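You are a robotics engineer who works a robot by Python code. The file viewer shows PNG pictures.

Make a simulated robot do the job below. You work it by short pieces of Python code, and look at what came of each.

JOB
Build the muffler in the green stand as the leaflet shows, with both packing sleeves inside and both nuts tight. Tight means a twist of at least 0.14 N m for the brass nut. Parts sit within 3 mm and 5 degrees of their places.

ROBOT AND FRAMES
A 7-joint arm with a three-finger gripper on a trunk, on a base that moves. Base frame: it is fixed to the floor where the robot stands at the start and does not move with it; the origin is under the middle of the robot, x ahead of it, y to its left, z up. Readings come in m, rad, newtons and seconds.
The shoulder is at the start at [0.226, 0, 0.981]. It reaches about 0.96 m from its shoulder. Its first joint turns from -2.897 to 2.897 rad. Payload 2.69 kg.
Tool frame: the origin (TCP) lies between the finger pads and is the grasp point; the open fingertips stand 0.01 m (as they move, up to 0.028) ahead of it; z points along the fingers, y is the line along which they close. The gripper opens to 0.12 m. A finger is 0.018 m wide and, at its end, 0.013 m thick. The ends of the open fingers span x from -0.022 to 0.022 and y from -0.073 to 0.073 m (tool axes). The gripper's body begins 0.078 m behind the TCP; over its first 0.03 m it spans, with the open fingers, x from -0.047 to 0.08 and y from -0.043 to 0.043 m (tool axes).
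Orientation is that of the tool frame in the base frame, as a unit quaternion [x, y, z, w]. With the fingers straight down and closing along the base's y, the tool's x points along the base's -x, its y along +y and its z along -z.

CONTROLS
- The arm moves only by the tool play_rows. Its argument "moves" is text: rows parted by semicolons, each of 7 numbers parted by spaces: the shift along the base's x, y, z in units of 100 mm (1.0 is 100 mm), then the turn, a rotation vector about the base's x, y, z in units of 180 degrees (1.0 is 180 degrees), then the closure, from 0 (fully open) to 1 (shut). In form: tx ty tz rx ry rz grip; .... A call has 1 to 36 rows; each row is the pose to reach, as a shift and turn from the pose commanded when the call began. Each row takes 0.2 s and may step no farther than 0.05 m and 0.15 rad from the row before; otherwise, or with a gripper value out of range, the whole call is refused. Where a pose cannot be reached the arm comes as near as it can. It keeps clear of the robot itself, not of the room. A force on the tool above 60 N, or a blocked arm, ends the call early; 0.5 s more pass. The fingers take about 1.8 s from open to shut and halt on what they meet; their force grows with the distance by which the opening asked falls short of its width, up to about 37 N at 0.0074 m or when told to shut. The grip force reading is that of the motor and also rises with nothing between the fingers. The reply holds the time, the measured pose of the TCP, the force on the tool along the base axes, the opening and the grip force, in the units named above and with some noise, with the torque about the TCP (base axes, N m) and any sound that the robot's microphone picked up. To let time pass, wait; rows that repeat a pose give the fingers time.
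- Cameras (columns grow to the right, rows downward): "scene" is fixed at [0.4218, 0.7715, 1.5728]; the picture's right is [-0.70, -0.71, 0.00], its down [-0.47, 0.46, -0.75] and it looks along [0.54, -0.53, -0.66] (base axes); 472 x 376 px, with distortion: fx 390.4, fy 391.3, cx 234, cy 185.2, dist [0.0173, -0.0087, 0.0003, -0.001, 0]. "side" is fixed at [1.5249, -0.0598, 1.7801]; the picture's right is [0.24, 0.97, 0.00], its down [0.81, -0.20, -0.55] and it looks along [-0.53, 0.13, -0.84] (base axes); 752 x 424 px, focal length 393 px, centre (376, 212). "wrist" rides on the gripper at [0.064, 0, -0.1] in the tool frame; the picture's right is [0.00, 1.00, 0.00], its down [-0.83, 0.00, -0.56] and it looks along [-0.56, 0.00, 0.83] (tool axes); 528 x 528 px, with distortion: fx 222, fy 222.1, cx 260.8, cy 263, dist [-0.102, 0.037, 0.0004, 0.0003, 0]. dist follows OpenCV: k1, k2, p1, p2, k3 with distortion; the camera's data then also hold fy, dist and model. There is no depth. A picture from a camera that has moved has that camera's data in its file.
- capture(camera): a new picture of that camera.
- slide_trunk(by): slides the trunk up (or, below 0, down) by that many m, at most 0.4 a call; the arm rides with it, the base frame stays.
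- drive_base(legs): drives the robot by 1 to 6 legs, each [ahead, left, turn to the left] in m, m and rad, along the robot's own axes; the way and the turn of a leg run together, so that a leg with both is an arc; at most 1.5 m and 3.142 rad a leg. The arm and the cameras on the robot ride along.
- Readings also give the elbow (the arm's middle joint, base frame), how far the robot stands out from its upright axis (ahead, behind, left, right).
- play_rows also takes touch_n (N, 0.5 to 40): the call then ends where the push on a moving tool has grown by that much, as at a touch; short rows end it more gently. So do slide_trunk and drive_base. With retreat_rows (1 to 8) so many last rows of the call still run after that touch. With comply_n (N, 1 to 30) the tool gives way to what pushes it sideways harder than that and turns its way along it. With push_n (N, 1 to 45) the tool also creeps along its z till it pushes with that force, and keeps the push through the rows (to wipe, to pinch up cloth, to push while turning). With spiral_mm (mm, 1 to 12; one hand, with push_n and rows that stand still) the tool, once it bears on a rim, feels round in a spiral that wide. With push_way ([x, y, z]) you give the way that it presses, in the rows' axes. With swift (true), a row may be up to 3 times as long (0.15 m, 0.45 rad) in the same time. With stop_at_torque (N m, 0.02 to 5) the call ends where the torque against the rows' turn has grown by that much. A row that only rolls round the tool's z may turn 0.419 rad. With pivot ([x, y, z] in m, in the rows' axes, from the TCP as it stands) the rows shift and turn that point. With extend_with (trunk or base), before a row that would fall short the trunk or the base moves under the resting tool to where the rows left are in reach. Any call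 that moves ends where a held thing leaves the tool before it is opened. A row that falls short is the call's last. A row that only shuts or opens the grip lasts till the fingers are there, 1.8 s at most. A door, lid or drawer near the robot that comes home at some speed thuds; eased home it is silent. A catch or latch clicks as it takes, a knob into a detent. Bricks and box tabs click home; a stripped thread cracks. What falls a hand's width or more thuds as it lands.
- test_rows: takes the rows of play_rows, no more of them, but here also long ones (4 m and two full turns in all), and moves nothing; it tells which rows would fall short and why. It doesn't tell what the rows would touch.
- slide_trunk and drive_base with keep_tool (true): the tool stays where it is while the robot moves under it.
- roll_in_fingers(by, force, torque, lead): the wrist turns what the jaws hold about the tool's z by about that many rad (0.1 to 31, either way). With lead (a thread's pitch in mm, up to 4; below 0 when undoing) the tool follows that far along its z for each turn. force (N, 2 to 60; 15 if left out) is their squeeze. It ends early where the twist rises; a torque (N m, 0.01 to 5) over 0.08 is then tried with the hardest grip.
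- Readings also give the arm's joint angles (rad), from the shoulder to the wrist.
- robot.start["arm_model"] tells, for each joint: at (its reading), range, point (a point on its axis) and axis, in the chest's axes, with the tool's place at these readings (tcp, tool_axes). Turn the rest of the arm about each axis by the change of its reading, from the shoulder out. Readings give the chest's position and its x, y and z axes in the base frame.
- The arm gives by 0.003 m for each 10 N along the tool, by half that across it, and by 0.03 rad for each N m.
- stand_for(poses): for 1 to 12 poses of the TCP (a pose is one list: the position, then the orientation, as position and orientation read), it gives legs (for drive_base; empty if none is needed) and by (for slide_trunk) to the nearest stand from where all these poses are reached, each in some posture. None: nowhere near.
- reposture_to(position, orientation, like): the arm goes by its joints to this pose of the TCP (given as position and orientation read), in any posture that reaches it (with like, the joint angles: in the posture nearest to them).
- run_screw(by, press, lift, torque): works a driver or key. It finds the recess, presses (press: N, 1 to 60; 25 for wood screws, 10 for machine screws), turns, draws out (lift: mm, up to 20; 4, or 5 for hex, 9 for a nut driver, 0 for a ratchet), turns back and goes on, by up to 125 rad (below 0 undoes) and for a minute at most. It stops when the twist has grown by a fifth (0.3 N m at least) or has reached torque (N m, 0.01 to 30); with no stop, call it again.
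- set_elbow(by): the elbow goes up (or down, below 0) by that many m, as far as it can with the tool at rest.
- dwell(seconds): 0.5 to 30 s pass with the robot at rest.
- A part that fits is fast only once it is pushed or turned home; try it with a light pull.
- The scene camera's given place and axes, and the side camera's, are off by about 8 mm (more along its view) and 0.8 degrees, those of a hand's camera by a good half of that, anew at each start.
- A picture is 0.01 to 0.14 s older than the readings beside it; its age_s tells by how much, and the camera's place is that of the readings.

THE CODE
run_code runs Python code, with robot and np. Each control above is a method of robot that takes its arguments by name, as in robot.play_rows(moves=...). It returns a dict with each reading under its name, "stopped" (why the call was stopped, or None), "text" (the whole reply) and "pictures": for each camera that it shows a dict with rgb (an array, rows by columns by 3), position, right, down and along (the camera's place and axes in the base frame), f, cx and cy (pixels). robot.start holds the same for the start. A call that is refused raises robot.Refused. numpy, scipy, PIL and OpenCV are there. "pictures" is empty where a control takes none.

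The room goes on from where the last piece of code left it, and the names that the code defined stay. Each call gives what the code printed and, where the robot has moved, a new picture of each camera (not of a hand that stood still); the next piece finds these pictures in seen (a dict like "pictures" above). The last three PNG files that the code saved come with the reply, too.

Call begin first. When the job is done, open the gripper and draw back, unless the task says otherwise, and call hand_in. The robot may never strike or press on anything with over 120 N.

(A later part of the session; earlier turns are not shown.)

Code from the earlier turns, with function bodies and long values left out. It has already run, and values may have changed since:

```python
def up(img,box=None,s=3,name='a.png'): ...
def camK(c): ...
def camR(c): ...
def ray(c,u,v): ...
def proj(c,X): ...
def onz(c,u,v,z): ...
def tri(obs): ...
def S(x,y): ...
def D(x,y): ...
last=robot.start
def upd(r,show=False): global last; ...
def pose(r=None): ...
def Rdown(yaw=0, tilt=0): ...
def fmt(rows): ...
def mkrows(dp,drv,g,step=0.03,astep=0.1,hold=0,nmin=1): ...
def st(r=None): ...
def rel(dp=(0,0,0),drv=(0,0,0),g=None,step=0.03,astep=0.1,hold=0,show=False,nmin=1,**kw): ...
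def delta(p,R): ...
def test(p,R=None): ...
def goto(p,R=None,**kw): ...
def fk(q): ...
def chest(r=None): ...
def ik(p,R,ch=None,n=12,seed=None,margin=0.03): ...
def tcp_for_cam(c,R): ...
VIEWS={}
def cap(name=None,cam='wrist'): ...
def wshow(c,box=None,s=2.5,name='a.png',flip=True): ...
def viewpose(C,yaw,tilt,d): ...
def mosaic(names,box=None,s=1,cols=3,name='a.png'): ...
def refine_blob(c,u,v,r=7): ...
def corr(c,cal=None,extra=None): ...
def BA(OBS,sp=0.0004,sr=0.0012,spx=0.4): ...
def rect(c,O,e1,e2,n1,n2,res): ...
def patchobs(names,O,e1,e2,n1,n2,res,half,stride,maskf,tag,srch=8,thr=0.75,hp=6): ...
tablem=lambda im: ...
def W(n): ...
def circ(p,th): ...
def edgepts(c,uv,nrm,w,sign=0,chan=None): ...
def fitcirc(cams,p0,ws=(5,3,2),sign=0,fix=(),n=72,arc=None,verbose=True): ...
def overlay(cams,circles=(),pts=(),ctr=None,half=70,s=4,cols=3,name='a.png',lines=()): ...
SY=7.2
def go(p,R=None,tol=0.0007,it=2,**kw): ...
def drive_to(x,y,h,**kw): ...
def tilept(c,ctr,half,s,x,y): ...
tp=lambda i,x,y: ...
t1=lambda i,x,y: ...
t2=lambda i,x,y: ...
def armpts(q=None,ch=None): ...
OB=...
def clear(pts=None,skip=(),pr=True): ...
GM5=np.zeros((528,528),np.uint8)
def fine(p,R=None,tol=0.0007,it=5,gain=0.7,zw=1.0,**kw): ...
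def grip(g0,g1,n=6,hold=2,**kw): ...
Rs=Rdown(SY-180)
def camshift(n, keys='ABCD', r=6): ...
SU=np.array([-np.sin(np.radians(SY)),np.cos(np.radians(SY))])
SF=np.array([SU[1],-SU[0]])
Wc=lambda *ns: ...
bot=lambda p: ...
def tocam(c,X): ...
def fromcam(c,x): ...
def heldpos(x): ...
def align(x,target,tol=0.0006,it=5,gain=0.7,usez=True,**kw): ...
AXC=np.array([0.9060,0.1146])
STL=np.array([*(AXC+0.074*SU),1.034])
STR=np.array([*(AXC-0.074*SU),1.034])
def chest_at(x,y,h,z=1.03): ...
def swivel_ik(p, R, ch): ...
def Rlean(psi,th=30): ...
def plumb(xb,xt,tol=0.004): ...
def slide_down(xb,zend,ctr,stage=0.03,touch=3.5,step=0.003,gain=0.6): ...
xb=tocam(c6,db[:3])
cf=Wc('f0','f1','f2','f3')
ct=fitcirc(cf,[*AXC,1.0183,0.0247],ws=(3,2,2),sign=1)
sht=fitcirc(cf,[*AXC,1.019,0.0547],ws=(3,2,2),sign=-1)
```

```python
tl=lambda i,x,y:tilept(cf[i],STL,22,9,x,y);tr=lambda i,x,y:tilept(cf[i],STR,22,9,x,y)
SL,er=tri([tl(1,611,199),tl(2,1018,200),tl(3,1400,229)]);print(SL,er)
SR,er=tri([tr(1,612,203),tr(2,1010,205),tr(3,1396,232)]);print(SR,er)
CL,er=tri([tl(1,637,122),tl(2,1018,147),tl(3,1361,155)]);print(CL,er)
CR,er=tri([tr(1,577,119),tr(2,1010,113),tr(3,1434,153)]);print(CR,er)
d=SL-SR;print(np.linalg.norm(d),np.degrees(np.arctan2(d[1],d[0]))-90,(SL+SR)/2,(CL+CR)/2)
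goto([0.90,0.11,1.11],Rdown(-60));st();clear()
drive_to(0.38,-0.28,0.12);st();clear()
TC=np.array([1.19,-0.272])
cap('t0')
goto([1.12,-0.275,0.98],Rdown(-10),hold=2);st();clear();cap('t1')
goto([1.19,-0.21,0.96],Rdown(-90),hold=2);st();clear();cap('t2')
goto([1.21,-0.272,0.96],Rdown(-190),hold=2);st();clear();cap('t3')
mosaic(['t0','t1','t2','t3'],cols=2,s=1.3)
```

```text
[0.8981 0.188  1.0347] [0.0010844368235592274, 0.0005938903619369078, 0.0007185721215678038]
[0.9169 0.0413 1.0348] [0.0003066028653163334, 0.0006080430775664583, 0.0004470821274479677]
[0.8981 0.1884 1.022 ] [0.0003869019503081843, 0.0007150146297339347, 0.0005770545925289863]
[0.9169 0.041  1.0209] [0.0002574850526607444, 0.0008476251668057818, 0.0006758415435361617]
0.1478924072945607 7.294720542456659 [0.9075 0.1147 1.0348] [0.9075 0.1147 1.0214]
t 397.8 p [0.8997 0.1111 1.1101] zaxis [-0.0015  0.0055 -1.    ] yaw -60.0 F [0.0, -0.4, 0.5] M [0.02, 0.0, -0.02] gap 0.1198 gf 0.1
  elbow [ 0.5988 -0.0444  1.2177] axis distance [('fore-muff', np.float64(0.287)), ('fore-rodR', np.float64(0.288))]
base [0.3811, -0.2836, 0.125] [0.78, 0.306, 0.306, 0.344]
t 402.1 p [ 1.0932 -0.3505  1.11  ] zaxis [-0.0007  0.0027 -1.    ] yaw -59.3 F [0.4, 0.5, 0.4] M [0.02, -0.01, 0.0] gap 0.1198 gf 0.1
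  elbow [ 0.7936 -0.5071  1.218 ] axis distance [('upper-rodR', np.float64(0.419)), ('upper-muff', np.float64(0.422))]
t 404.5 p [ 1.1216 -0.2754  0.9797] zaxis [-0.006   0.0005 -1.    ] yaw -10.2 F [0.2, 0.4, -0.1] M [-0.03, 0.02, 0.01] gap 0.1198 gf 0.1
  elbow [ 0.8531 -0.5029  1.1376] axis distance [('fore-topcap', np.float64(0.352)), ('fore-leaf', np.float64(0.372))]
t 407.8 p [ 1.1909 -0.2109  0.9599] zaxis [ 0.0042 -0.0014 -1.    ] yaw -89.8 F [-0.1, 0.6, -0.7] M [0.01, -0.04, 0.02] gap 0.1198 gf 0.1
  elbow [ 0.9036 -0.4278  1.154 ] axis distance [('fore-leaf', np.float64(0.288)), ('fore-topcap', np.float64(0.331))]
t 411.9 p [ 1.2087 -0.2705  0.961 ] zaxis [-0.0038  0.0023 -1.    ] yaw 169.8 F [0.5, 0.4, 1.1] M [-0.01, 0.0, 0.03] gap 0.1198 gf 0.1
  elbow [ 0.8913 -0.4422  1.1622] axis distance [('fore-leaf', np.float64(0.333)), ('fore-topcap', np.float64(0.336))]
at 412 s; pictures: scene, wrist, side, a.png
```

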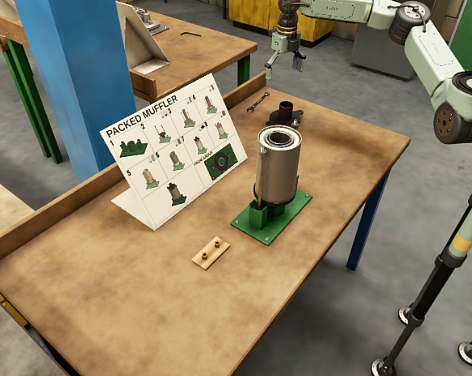

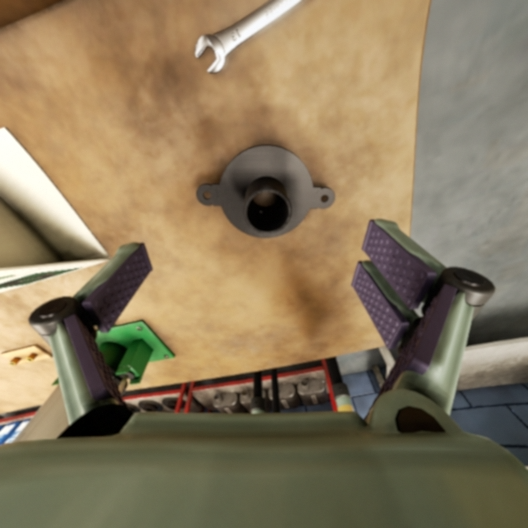

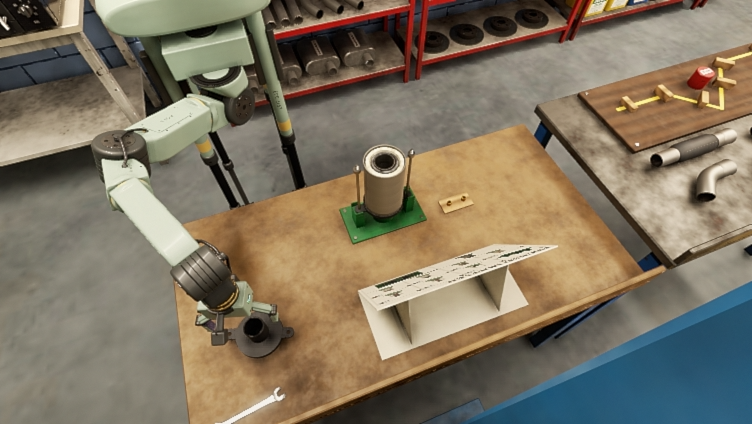

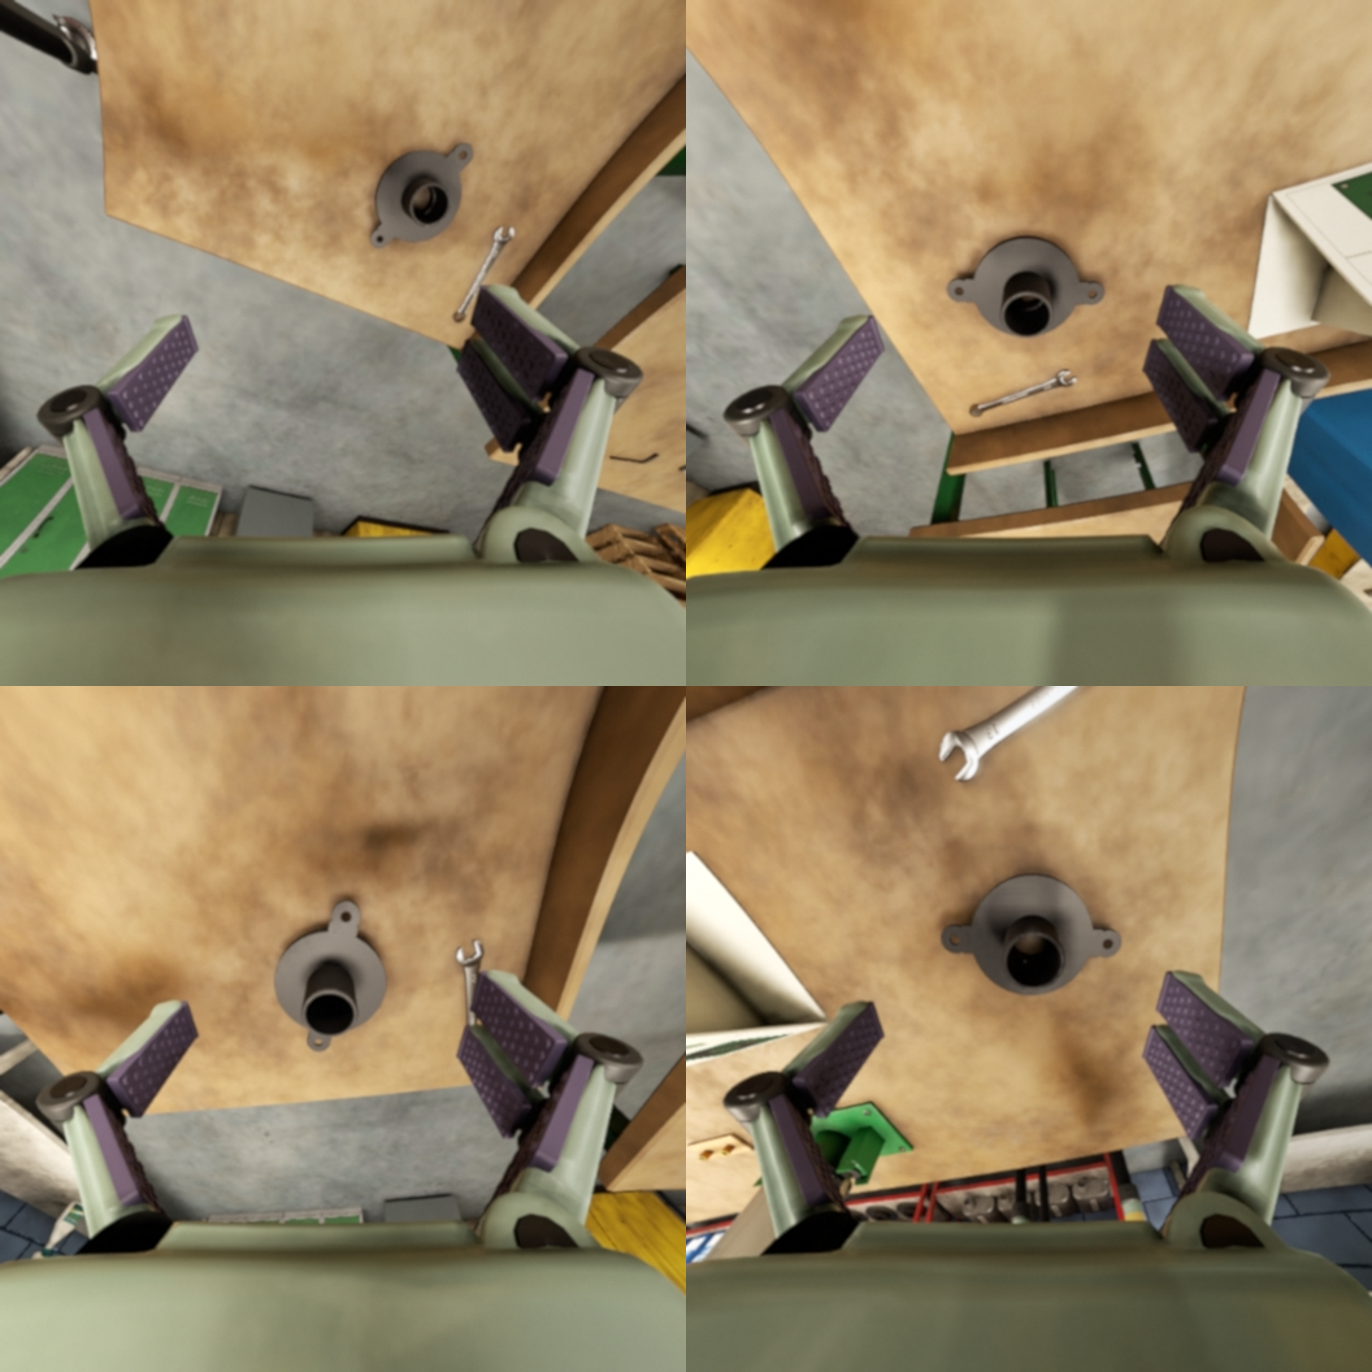

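```python
cT=Wc('t0','t1','t2','t3')
q=lambda i,x,y:(cT[i],(x%686)/1.3-0.1,(y%686)/1.3-0.1)
HL,er=tri([q(0,463,154),q(1,1092,292),q(2,346,916),q(3,954,939)]);print(HL,er)
HR,er=tri([q(0,380,239),q(1,958,290),q(2,318,1041),q(3,1110,943)]);print(HR,er)
X,er=tri([q(0,429,204),q(1,1026,313),q(2,330,1013),q(3,1034,964)]);print(X,er)
tp_=fitcirc(cT,[*X[:2],X[2]+0.003,0.0205],ws=(3,2,2),sign=1)
pl_=fitcirc(cT,[*X[:2],HL[2],0.059],ws=(3,2,2),sign=1)
d=HL-HR;print(np.linalg.norm(d),np.degrees(np.arctan2(d[1],d[0]))-90,(HL+HR)/2)
overlay(cT,[pl_,tp_],pts=[HL,HR],half=80,s=4.4,cols=2)
```

```text
[ 1.202  -0.2067  0.7816] [0.0010239830541565924, 0.001289173769899139, 0.0016964141361978926, 0.0003360803501830946]
[ 1.1718 -0.3538  0.7808] [0.001405244502566069, 0.0005719228873966417, 0.0006679012351278702, 0.0019270020724438967]
[ 1.1857 -0.2798  0.8363] [0.0008883283703460816, 0.0009903932024134838, 0.002624113290341997, 0.0013201456602787206]
circle [ 1.187  -0.2799  0.8394  0.0212] n 281 med px 0.27
circle [ 1.1867 -0.2801  0.7789  0.0608] n 220 med px 0.25
0.15021978457206933 -11.586199258969614 [ 1.1869 -0.2803  0.7812]
at 412 s; pictures: a.png
```

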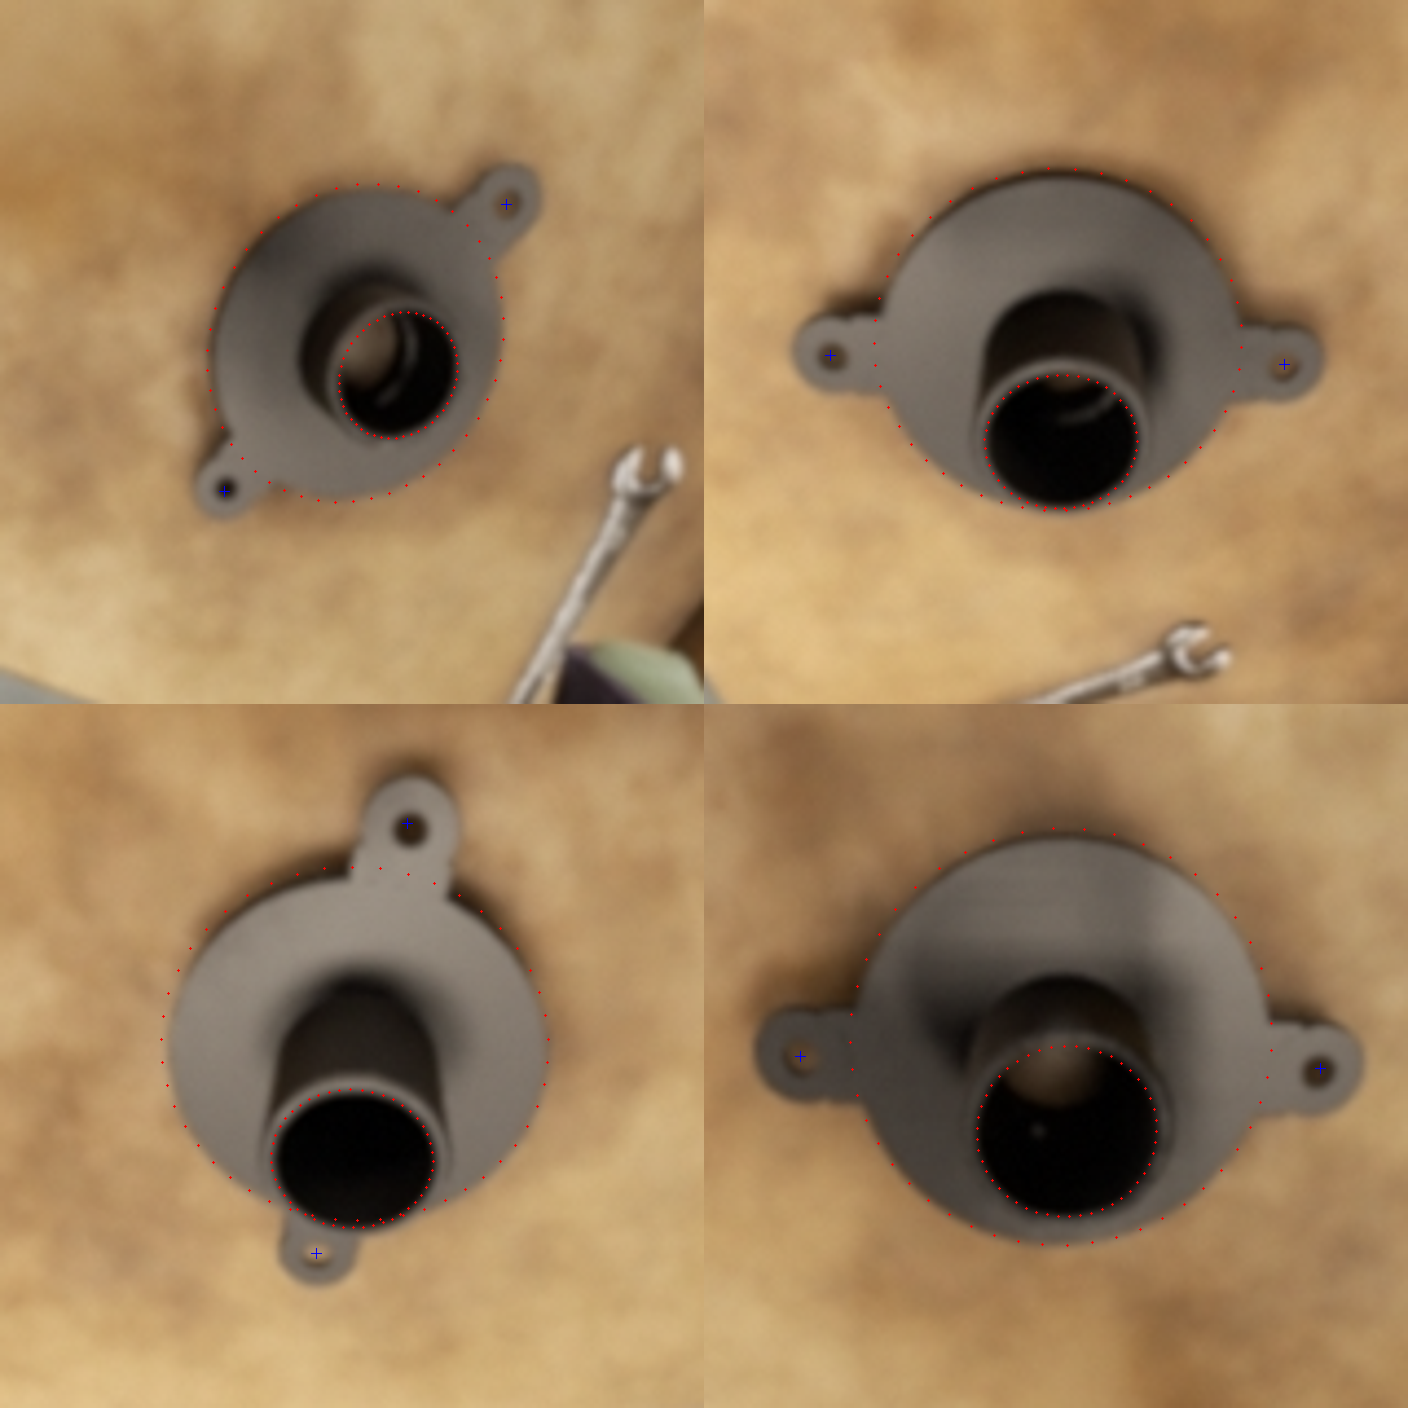

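```python
TC=np.array([1.1869,-0.2801]);Rt=Rdown(-191.6)
goto([*TC,0.885],Rt,g=0.33,step=0.015,hold=2);fine([*TC,0.88],Rt,it=2,gain=0.6,zw=0)
c=cap('t4');c['gm']=GM5
t4=fitcirc(Wc('t4'),[*TC,0.8387,0.0205],ws=(3,2),sign=1,fix=(2,));TC=t4[:2].copy()
r=goto([*TC,0.826],Rt,step=0.005,touch_n=2);st();clear()
fine([*TC,0.826],Rt,it=2,gain=0.6,tol=0.001,touch_n=2)
grip(0.33,0.52,n=3,hold=0);grip(0.52,0.68,n=5,hold=1);grip(0.68,1,n=1,hold=1)
zg=pose()[0][2];c=cap('t5');c['gm']=GM5
rel((0,0,0.04),step=0.008,hold=3);st();del OB['topcap']
c=cap('t6');c['gm']=GM5
mosaic(['t5','t6'],box=(114,120,404,320),s=2.7,cols=2)
```

```text
t 414.3 p [ 1.1871 -0.2806  0.8823] zaxis [-0.0022 -0.0018 -1.    ] yaw 168.3 F [-0.4, 0.2, -1.3] M [0.04, 0.01, 0.02] gap 0.0808 gf 0.0
circle [ 1.1869 -0.2789  0.8387  0.0219] n 72 med px 0.10
t 417.4 p [ 1.1873 -0.2792  0.8261] zaxis [-0.0022 -0.0018 -1.    ] yaw 168.4 F [0.0, 0.7, 0.0] M [0.0, -0.03, -0.02] gap 0.0808 gf 0.0
  elbow [ 0.8871 -0.4758  1.1082] axis distance [('fore-topcap', np.float64(0.212)), ('fore-leaf', np.float64(0.3))]
t 417.4 p [ 1.1873 -0.2792  0.8261] zaxis [-0.0022 -0.0018 -1.    ] yaw 168.4 F [0.0, 0.7, 0.0] M [0.0, -0.03, -0.02] gap 0.0808 gf 0.0
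t 418.8 p [ 1.1874 -0.2788  0.8263] zaxis [ 0.0026  0.0058 -1.    ] yaw 168.4 F [0.4, -0.9, 0.3] M [-0.01, 0.02, 0.02] gap 0.0578 gf 0.3
t 420.8 p [ 1.1875 -0.2788  0.8263] zaxis [ 0.0026  0.0058 -1.    ] yaw 168.4 F [0.0, 0.3, -0.8] M [-0.01, 0.02, 0.04] gap 0.0495 gf 36.0
t 421.4 p [ 1.1875 -0.2788  0.8263] zaxis [ 0.0026  0.0058 -1.    ] yaw 168.4 F [0.3, 1.1, -1.1] M [0.05, -0.06, 0.02] gap 0.0495 gf 35.6
t 423.1 p [ 1.1873 -0.2791  0.8688] zaxis [ 0.0026  0.0058 -1.    ] yaw 168.4 F [-1.3, 0.4, -6.3] M [0.01, 0.0, 0.0] gap 0.0495 gf 35.5
at 423 s; pictures: scene, wrist, side, a.png
```

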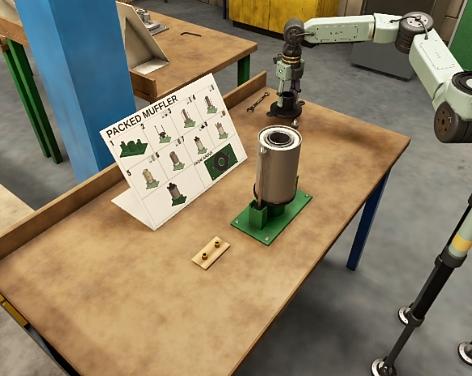

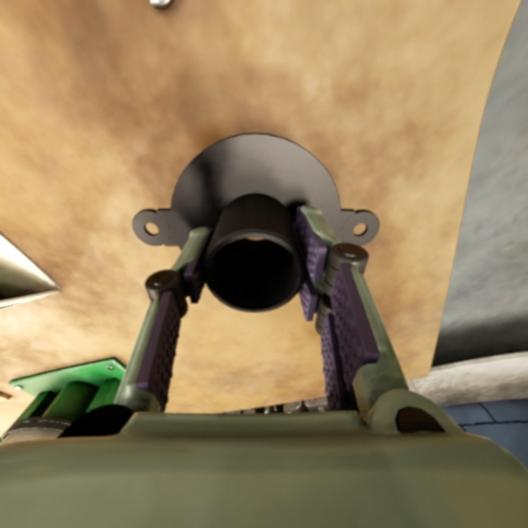

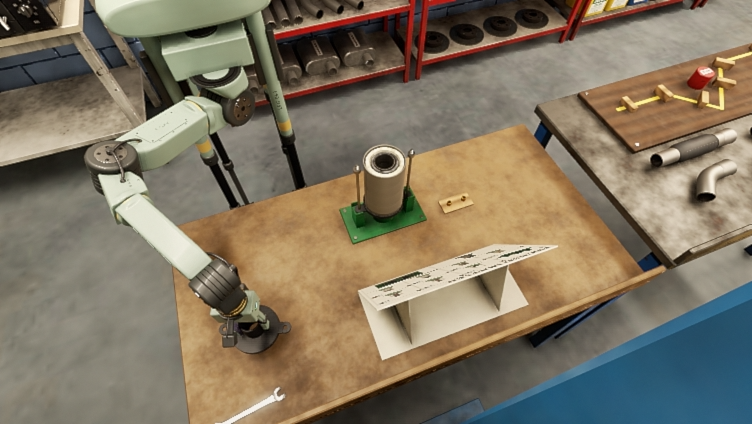

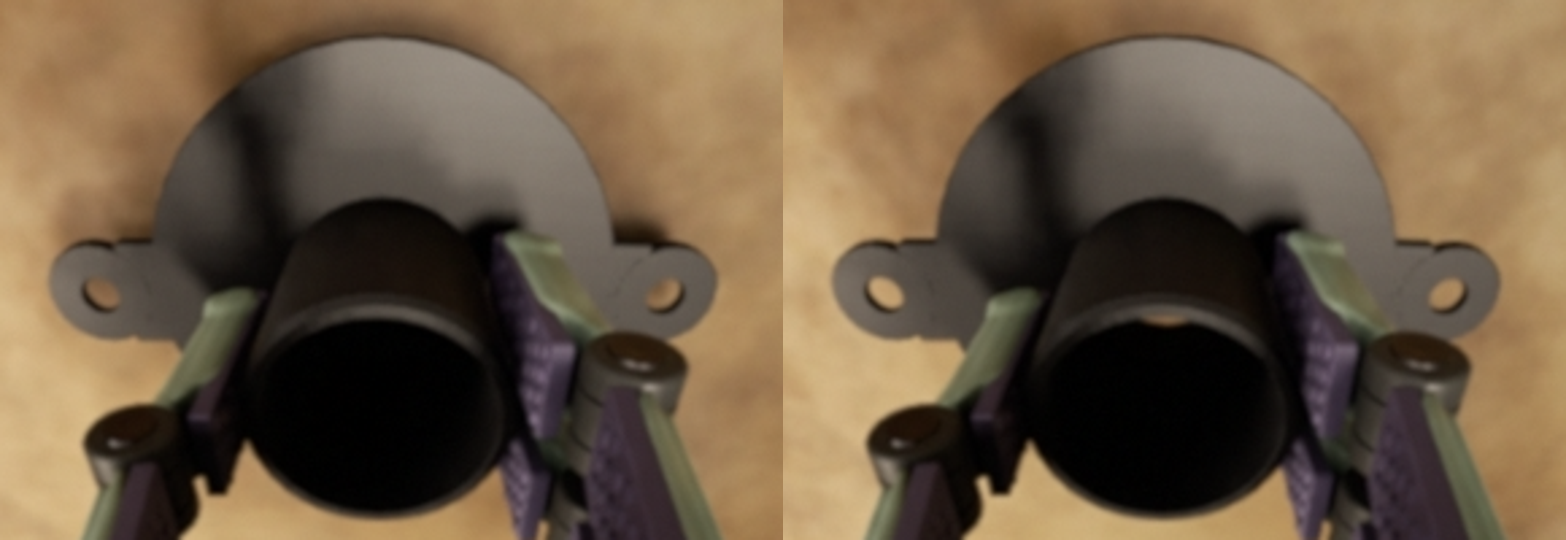

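```python
def blob(c,u,v,r,f):
    im=np.asarray(c['rgb']).astype(float)
    for _ in range(2):
        u0,v0=int(round(u)),int(round(v));w=f(im[v0-r:v0+r+1,u0-r:u0+r+1]);yy,xx=np.mgrid[-r:r+1,-r:r+1]
        lo_,hi=np.percentile(w,25),np.percentile(w,95);m=np.clip((w-lo_)/(hi-lo_)-0.35,0,0.3)*(np.hypot(xx,yy)<=r)
        u,v=u0+(m*xx).sum()/m.sum(),v0+(m*yy).sum()/m.sum()
    return u,v
c6=W('t6');dzl=pose()[0][2]-zg
uL=blob(c6,152,228,9,lambda w:w[...,0]-w[...,2]);uR=blob(c6,360,229,9,lambda w:w[...,0]-w[...,2]);print(uL,uR)
for z in (0.780,0.782,0.784):
    a,b=onz(c6,*uL,z+dzl),onz(c6,*uR,z+dzl);print(z,np.linalg.norm(a-b),(a+b)/2-pose()[0],np.degrees(np.arctan2(*(a-b)[[1,0]]))-90)
goto([1.15,-0.26,1.0],Rt,step=0.02);goto([1.03,-0.25,1.12],Rs,step=0.02);st();clear()
drive_to(0.27,-0.02,0.12);st();clear()
test([*AXC,1.115],Rs)
```

```text
(np.float64(151.65621745205132), np.float64(227.9920741775689)) (np.float64(359.3026967528894), np.float64(228.37369290038524))
0.78 0.1493303455471228 [-0.0018 -0.0004 -0.0463] -11.812456576671778
0.782 0.14724212784616345 [-0.0009 -0.0006 -0.0443] -11.812456576671806
0.784 0.145153910145204 [ 0.     -0.0009 -0.0423] -11.812456576671764
t 427.8 p [ 1.0299 -0.2515  1.1196] zaxis [ 0.0064 -0.0056 -1.    ] yaw -173.0 F [0.3, 0.4, -6.0] M [0.0, 0.01, -0.01] gap 0.0495 gf 35.8
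  elbow [ 0.7932 -0.4952  1.2303] axis distance [('upper-rodR', np.float64(0.42)), ('upper-muff', np.float64(0.422))]
base [0.2732, -0.0276, 0.118] [0.734, 0.306, 0.306, 0.335]
t 430.6 p [0.9213 0.002  1.118 ] zaxis [ 0.0042 -0.0038 -1.    ] yaw -173.6 F [-0.1, 0.3, -6.2] M [0.04, -0.04, 0.01] gap 0.0495 gf 35.9
  elbow [ 0.6831 -0.2395  1.2314] axis distance [('fore-rodR', np.float64(0.306)), ('fore-muff', np.float64(0.327))]
every row is in reach
at 431 s; pictures: scene, wrist, side
```

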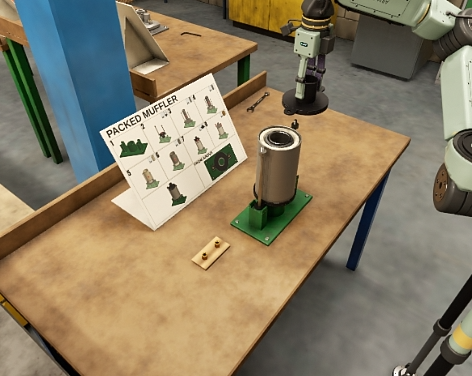

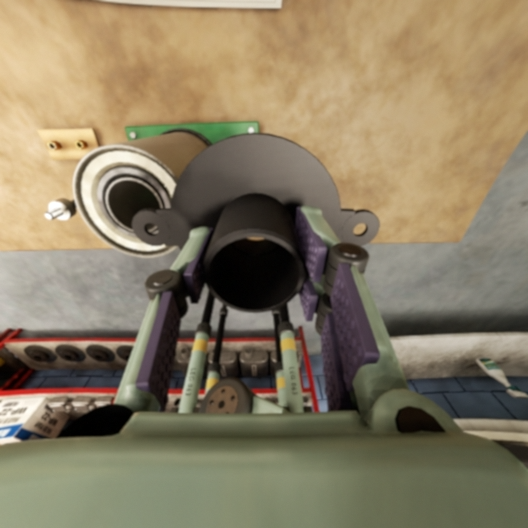

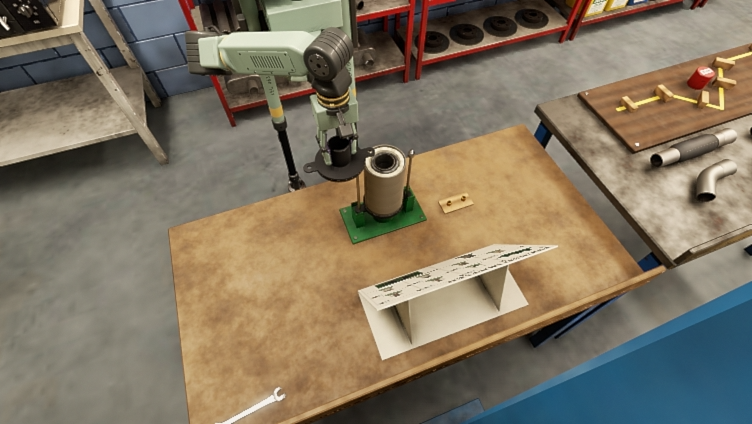

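```python
xL=tocam(c6,onz(c6,*uL,0.7813+dzl));xR=tocam(c6,onz(c6,*uR,0.7813+dzl));xh=(xL+xR)/2
def holeyaw():
    cap('tmp');c=W('tmp');d=fromcam(c,xL)-fromcam(c,xR);return np.degrees(np.arctan2(d[1],d[0]))-90,d[2]
TT=np.array([0.9072,0.1146])
goto([*TT,1.115],Rs,step=0.015,hold=2);st()
for i in range(2):
    y,dz=holeyaw();print('hole yaw',y,dz)
    if abs(y-7.3)>0.15: rel((0,0,0),(0,0,np.radians(7.3-y)),hold=2)
align(xh,[*TT,1.048]);print(holeyaw())
VIEWS['t7']=VIEWS['tmp'];c=W('t7');camshift('t7','CD',5)
overlay([c],[np.array([*CL,0.0095]),np.array([*CR,0.0095])],pts=[SL,SR],ctr=[*TT,1.04],half=130,s=5)
up(robot.capture(camera='scene')['pictures']['scene']['rgb'],(235,80,325,180),10,'b.png')
```

```text
t 433.5 p [0.9076 0.1155 1.1159] zaxis [-0.0019 -0.0021 -1.    ] yaw -172.7 F [0.2, -0.3, -5.6] M [-0.01, -0.02, -0.02] gap 0.0495 gf 36.3
hole yaw 7.179005147780657 -0.0012439674991278071
hole yaw 7.179005147780657 -0.0012439674991278071
align err [-0.      0.0014  0.0009] its 5
t 437.7 p [0.9064 0.115  1.0928] zaxis [-0.0019 -0.0021 -1.    ] yaw -172.7 F [0.4, 0.0, -6.4] M [0.01, 0.01, -0.05] gap 0.0495 gf 35.4
(np.float64(7.173004510463684), np.float64(-0.0012266654156634083))
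screw offsets [[-0.0002, -0.0008], [0.0001, -0.0007]]
at 438 s; pictures: scene, wrist, side, a.png, b.png
```

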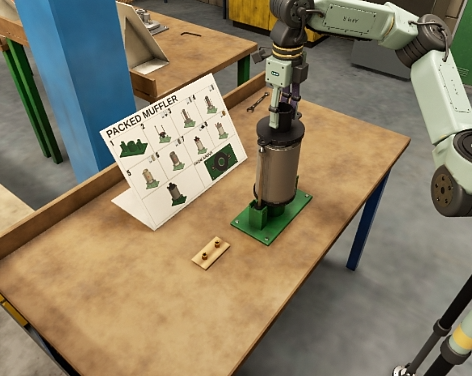

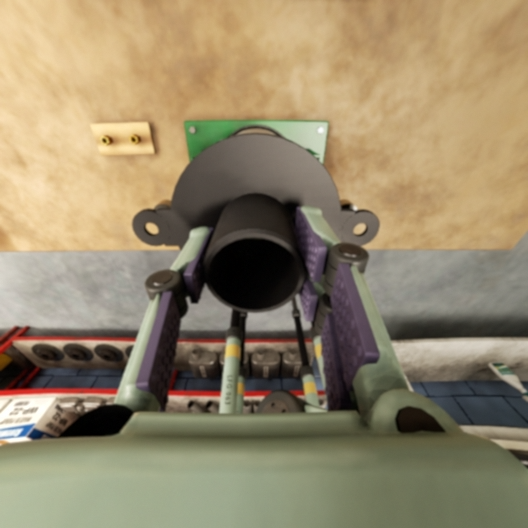

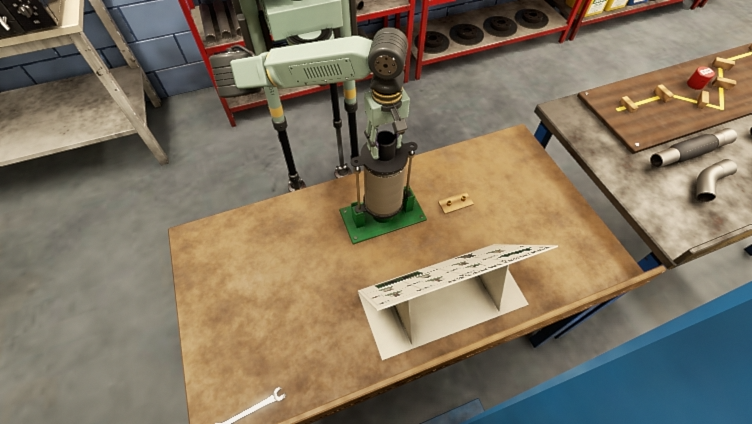

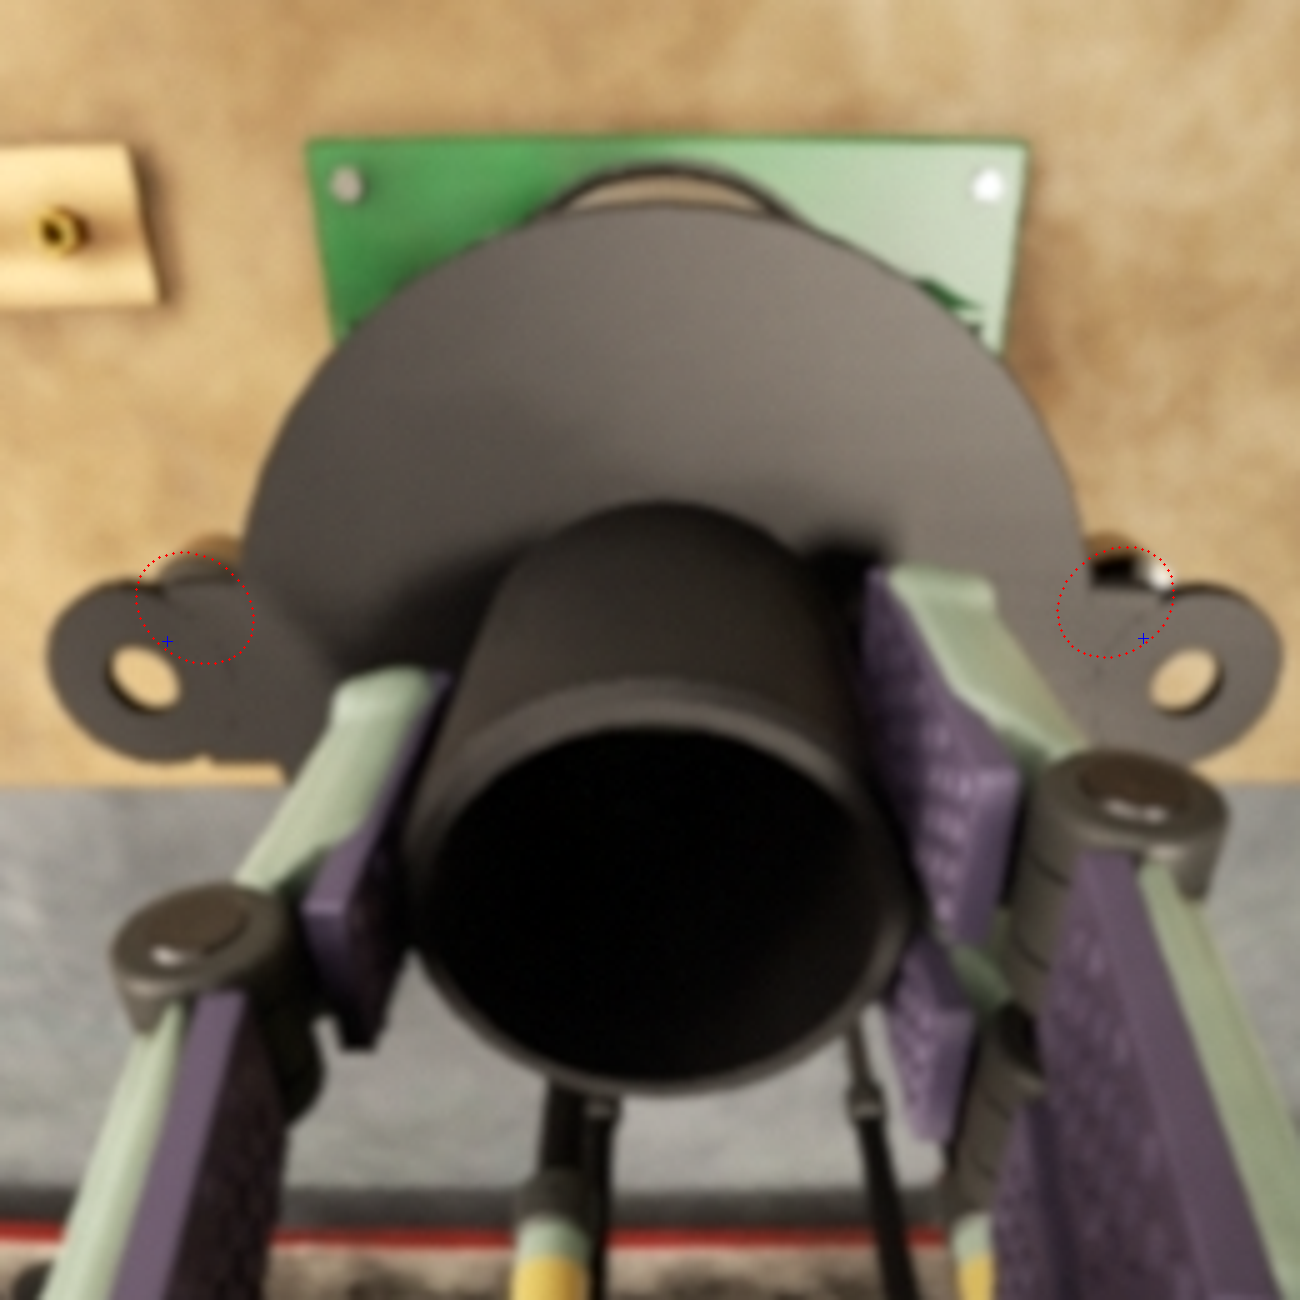

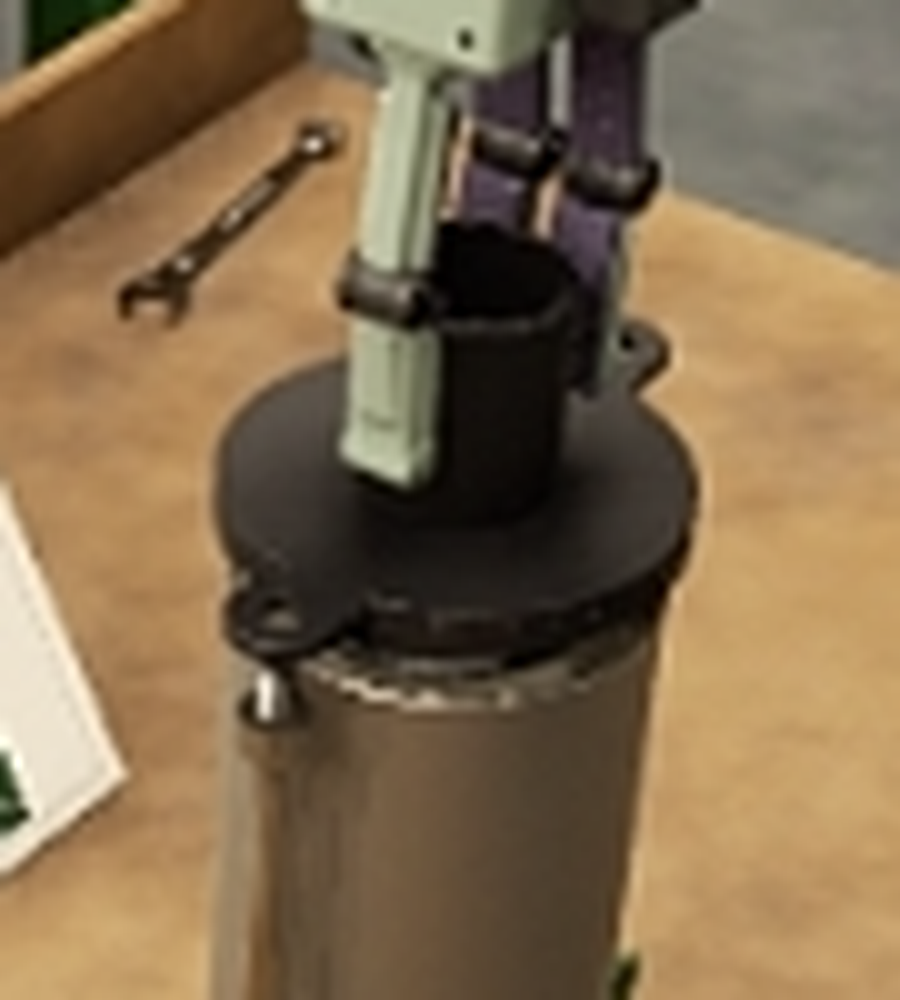

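```python
r=rel((0,0.0007,-0.010),step=0.002,touch_n=3);st();print(heldpos(xh))
if not r['stopped']:
    r=rel((0,0,-0.022),step=0.0015,touch_n=4);st();print(heldpos(xh))
c=cap('t8');wshow(c,(114,120,404,320),4.5,flip=False)
up(robot.capture(camera='scene')['pictures']['scene']['rgb'],(235,80,325,180),10,'b.png')
```

```text
t 439.4 p [0.9071 0.1155 1.0835] zaxis [-0.0019 -0.0021 -1.    ] yaw -172.7 F [-0.2, 0.2, -6.1] M [0.01, 0.0, 0.02] gap 0.0495 gf 35.8
[0.9068 0.1152 1.0382]
STOPPED: stopped in row 11: the force on the tool changed by as much as was asked; the commanded pose now lies on the row's line, as far along as the tool got
t 442.0 p [0.9062 0.1146 1.0689] zaxis [-0.0019 -0.0021 -1.    ] yaw -172.7 F [-0.8, -0.4, -4.9] M [0.06, 0.0, 0.02] gap 0.0495 gf 35.2
[0.9054 0.1133 1.0248]
at 442 s; pictures: scene, wrist, side, a.png, b.png
```

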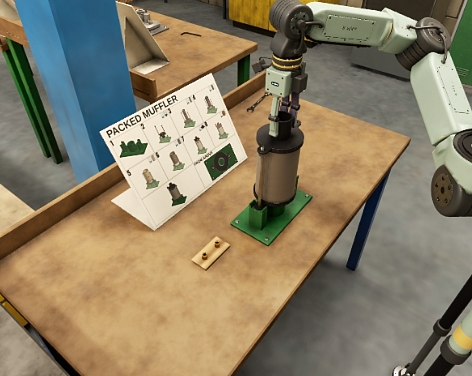

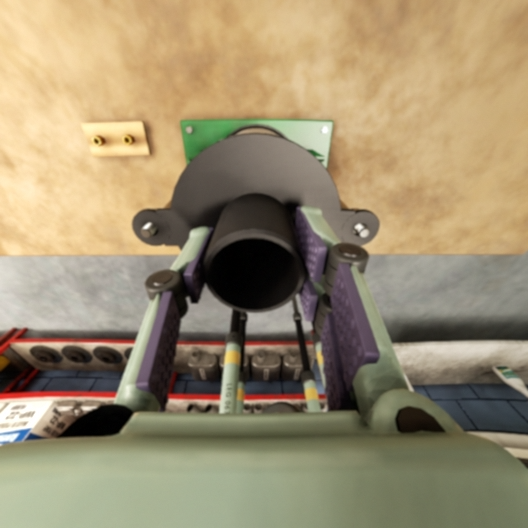

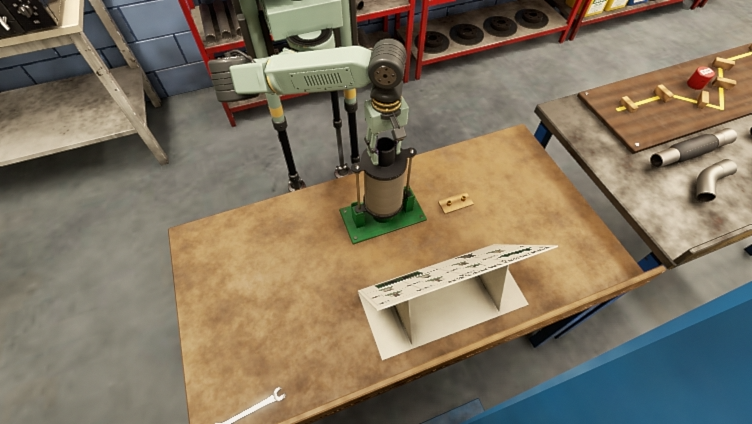

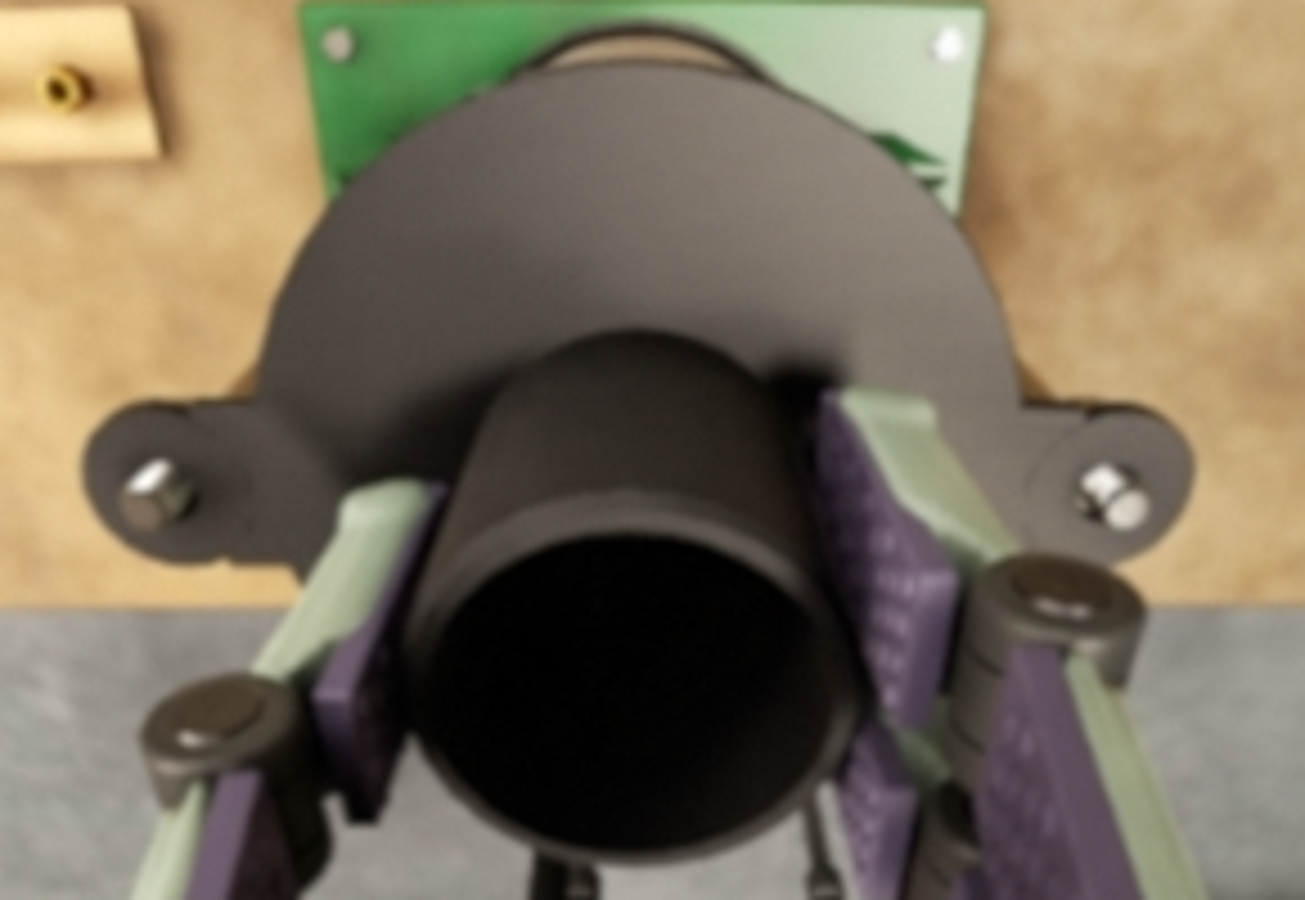

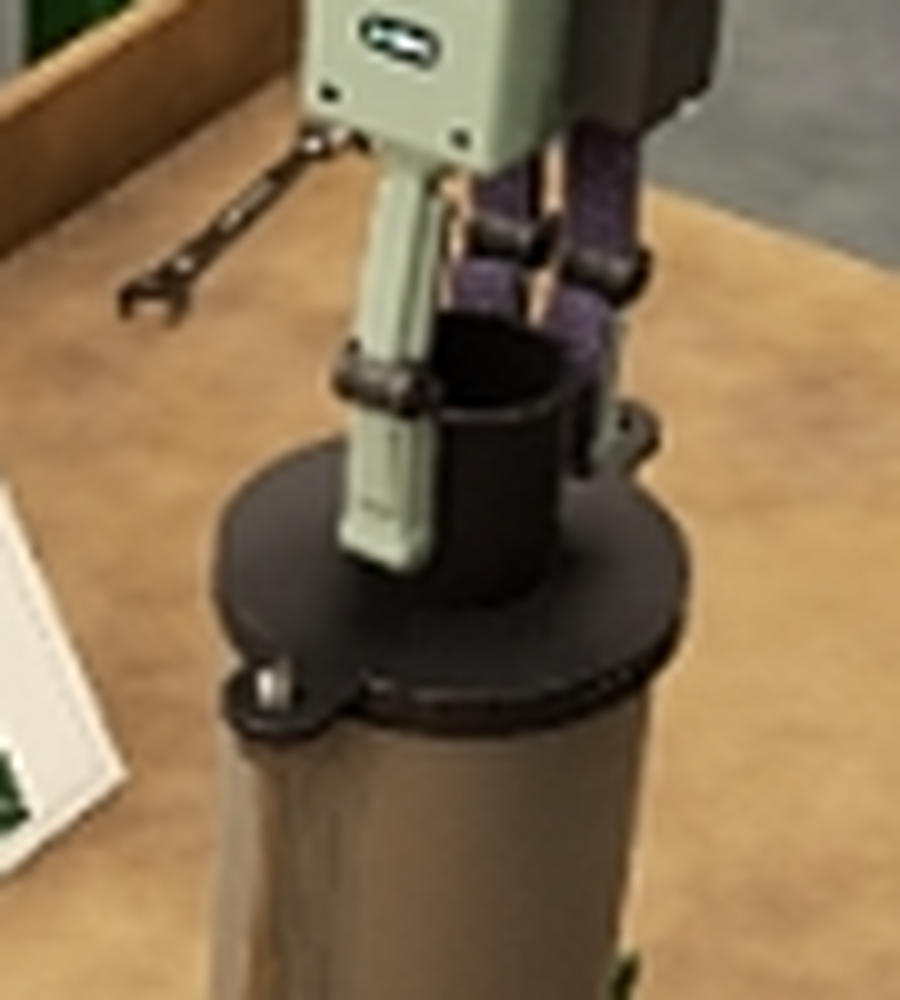

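```python
rel((0,0,-0.003),hold=3,nmin=2);st();print(heldpos(xh))
rel((0,0,-0.002),hold=3,nmin=2);st();print(heldpos(xh))
grip(0.66,0.4,n=5)
r=rel((0,0,0.055),step=0.006,touch_n=3);st()
rel(g=0,hold=2);cap('u0')
goto([*(AXC+0.06*SF),1.12],Rs,hold=2);st();cap('u1')
goto([*(AXC+0.075*SU),1.115],Rdown(SY-90),hold=2);st();cap('u2')
goto([*(AXC-0.04*SF+0.04*SU),1.115],Rdown(SY),hold=2);st();cap('u3');print(last['joint angles'])
cu=Wc('u0','u1','u2','u3')
pt=fitcirc(cu,[*TT,1.08,0.0215],ws=(3,2,2),sign=1)
overlay(cu,[pt],pts=[SL,SR],ctr=[*TT,1.04],half=130,s=2.7,cols=2)
```

```text
t 443.1 p [0.9059 0.1145 1.0685] zaxis [-0.0004  0.006  -1.    ] yaw -172.4 F [2.0, -0.3, -0.1] M [0.19, -0.02, -0.02] gap 0.0495 gf 35.6
[0.9058 0.1141 1.0249]
t 444.2 p [0.905  0.1151 1.0677] zaxis [ 0.0016  0.0061 -1.    ] yaw -172.4 F [1.5, 0.5, 5.5] M [0.2, -0.03, -0.02] gap 0.0495 gf 35.9
[0.9053 0.1146 1.0249]
t 446.4 p [0.9061 0.1152 1.0679] zaxis [ 0.0016  0.0061 -1.    ] yaw -172.3 F [0.3, -1.0, 0.7] M [-0.01, 0.03, -0.01] gap 0.0713 gf 0.1
t 449.1 p [0.9054 0.1143 1.1197] zaxis [ 0.0016  0.0061 -1.    ] yaw -172.3 F [-0.2, 0.3, -0.4] M [-0.01, 0.02, 0.0] gap 0.0713 gf 0.1
t 451.8 p [0.9681 0.1241 1.1191] zaxis [ 0.0019  0.0021 -1.    ] yaw -173.0 F [0.2, 0.5, -0.1] M [0.02, -0.01, 0.0] gap 0.12 gf 0.0
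t 455.5 p [0.8946 0.1883 1.1161] zaxis [-0.0026 -0.003  -1.    ] yaw -82.9 F [0.7, 0.2, -1.1] M [0.01, 0.01, 0.01] gap 0.12 gf 0.0
t 459.4 p [0.8603 0.1486 1.1155] zaxis [ 0.  0. -1.] yaw 7.6 F [0.5, 0.1, 0.2] M [-0.04, 0.0, 0.03] gap 0.12 gf 0.0
[0.719, 1.941, -0.981, 1.791, -1.03, 2.012, -1.847]
circle [0.9052 0.114  1.0805 0.0219] n 245 med px 0.25
at 459 s; pictures: scene, wrist, side, a.png
```

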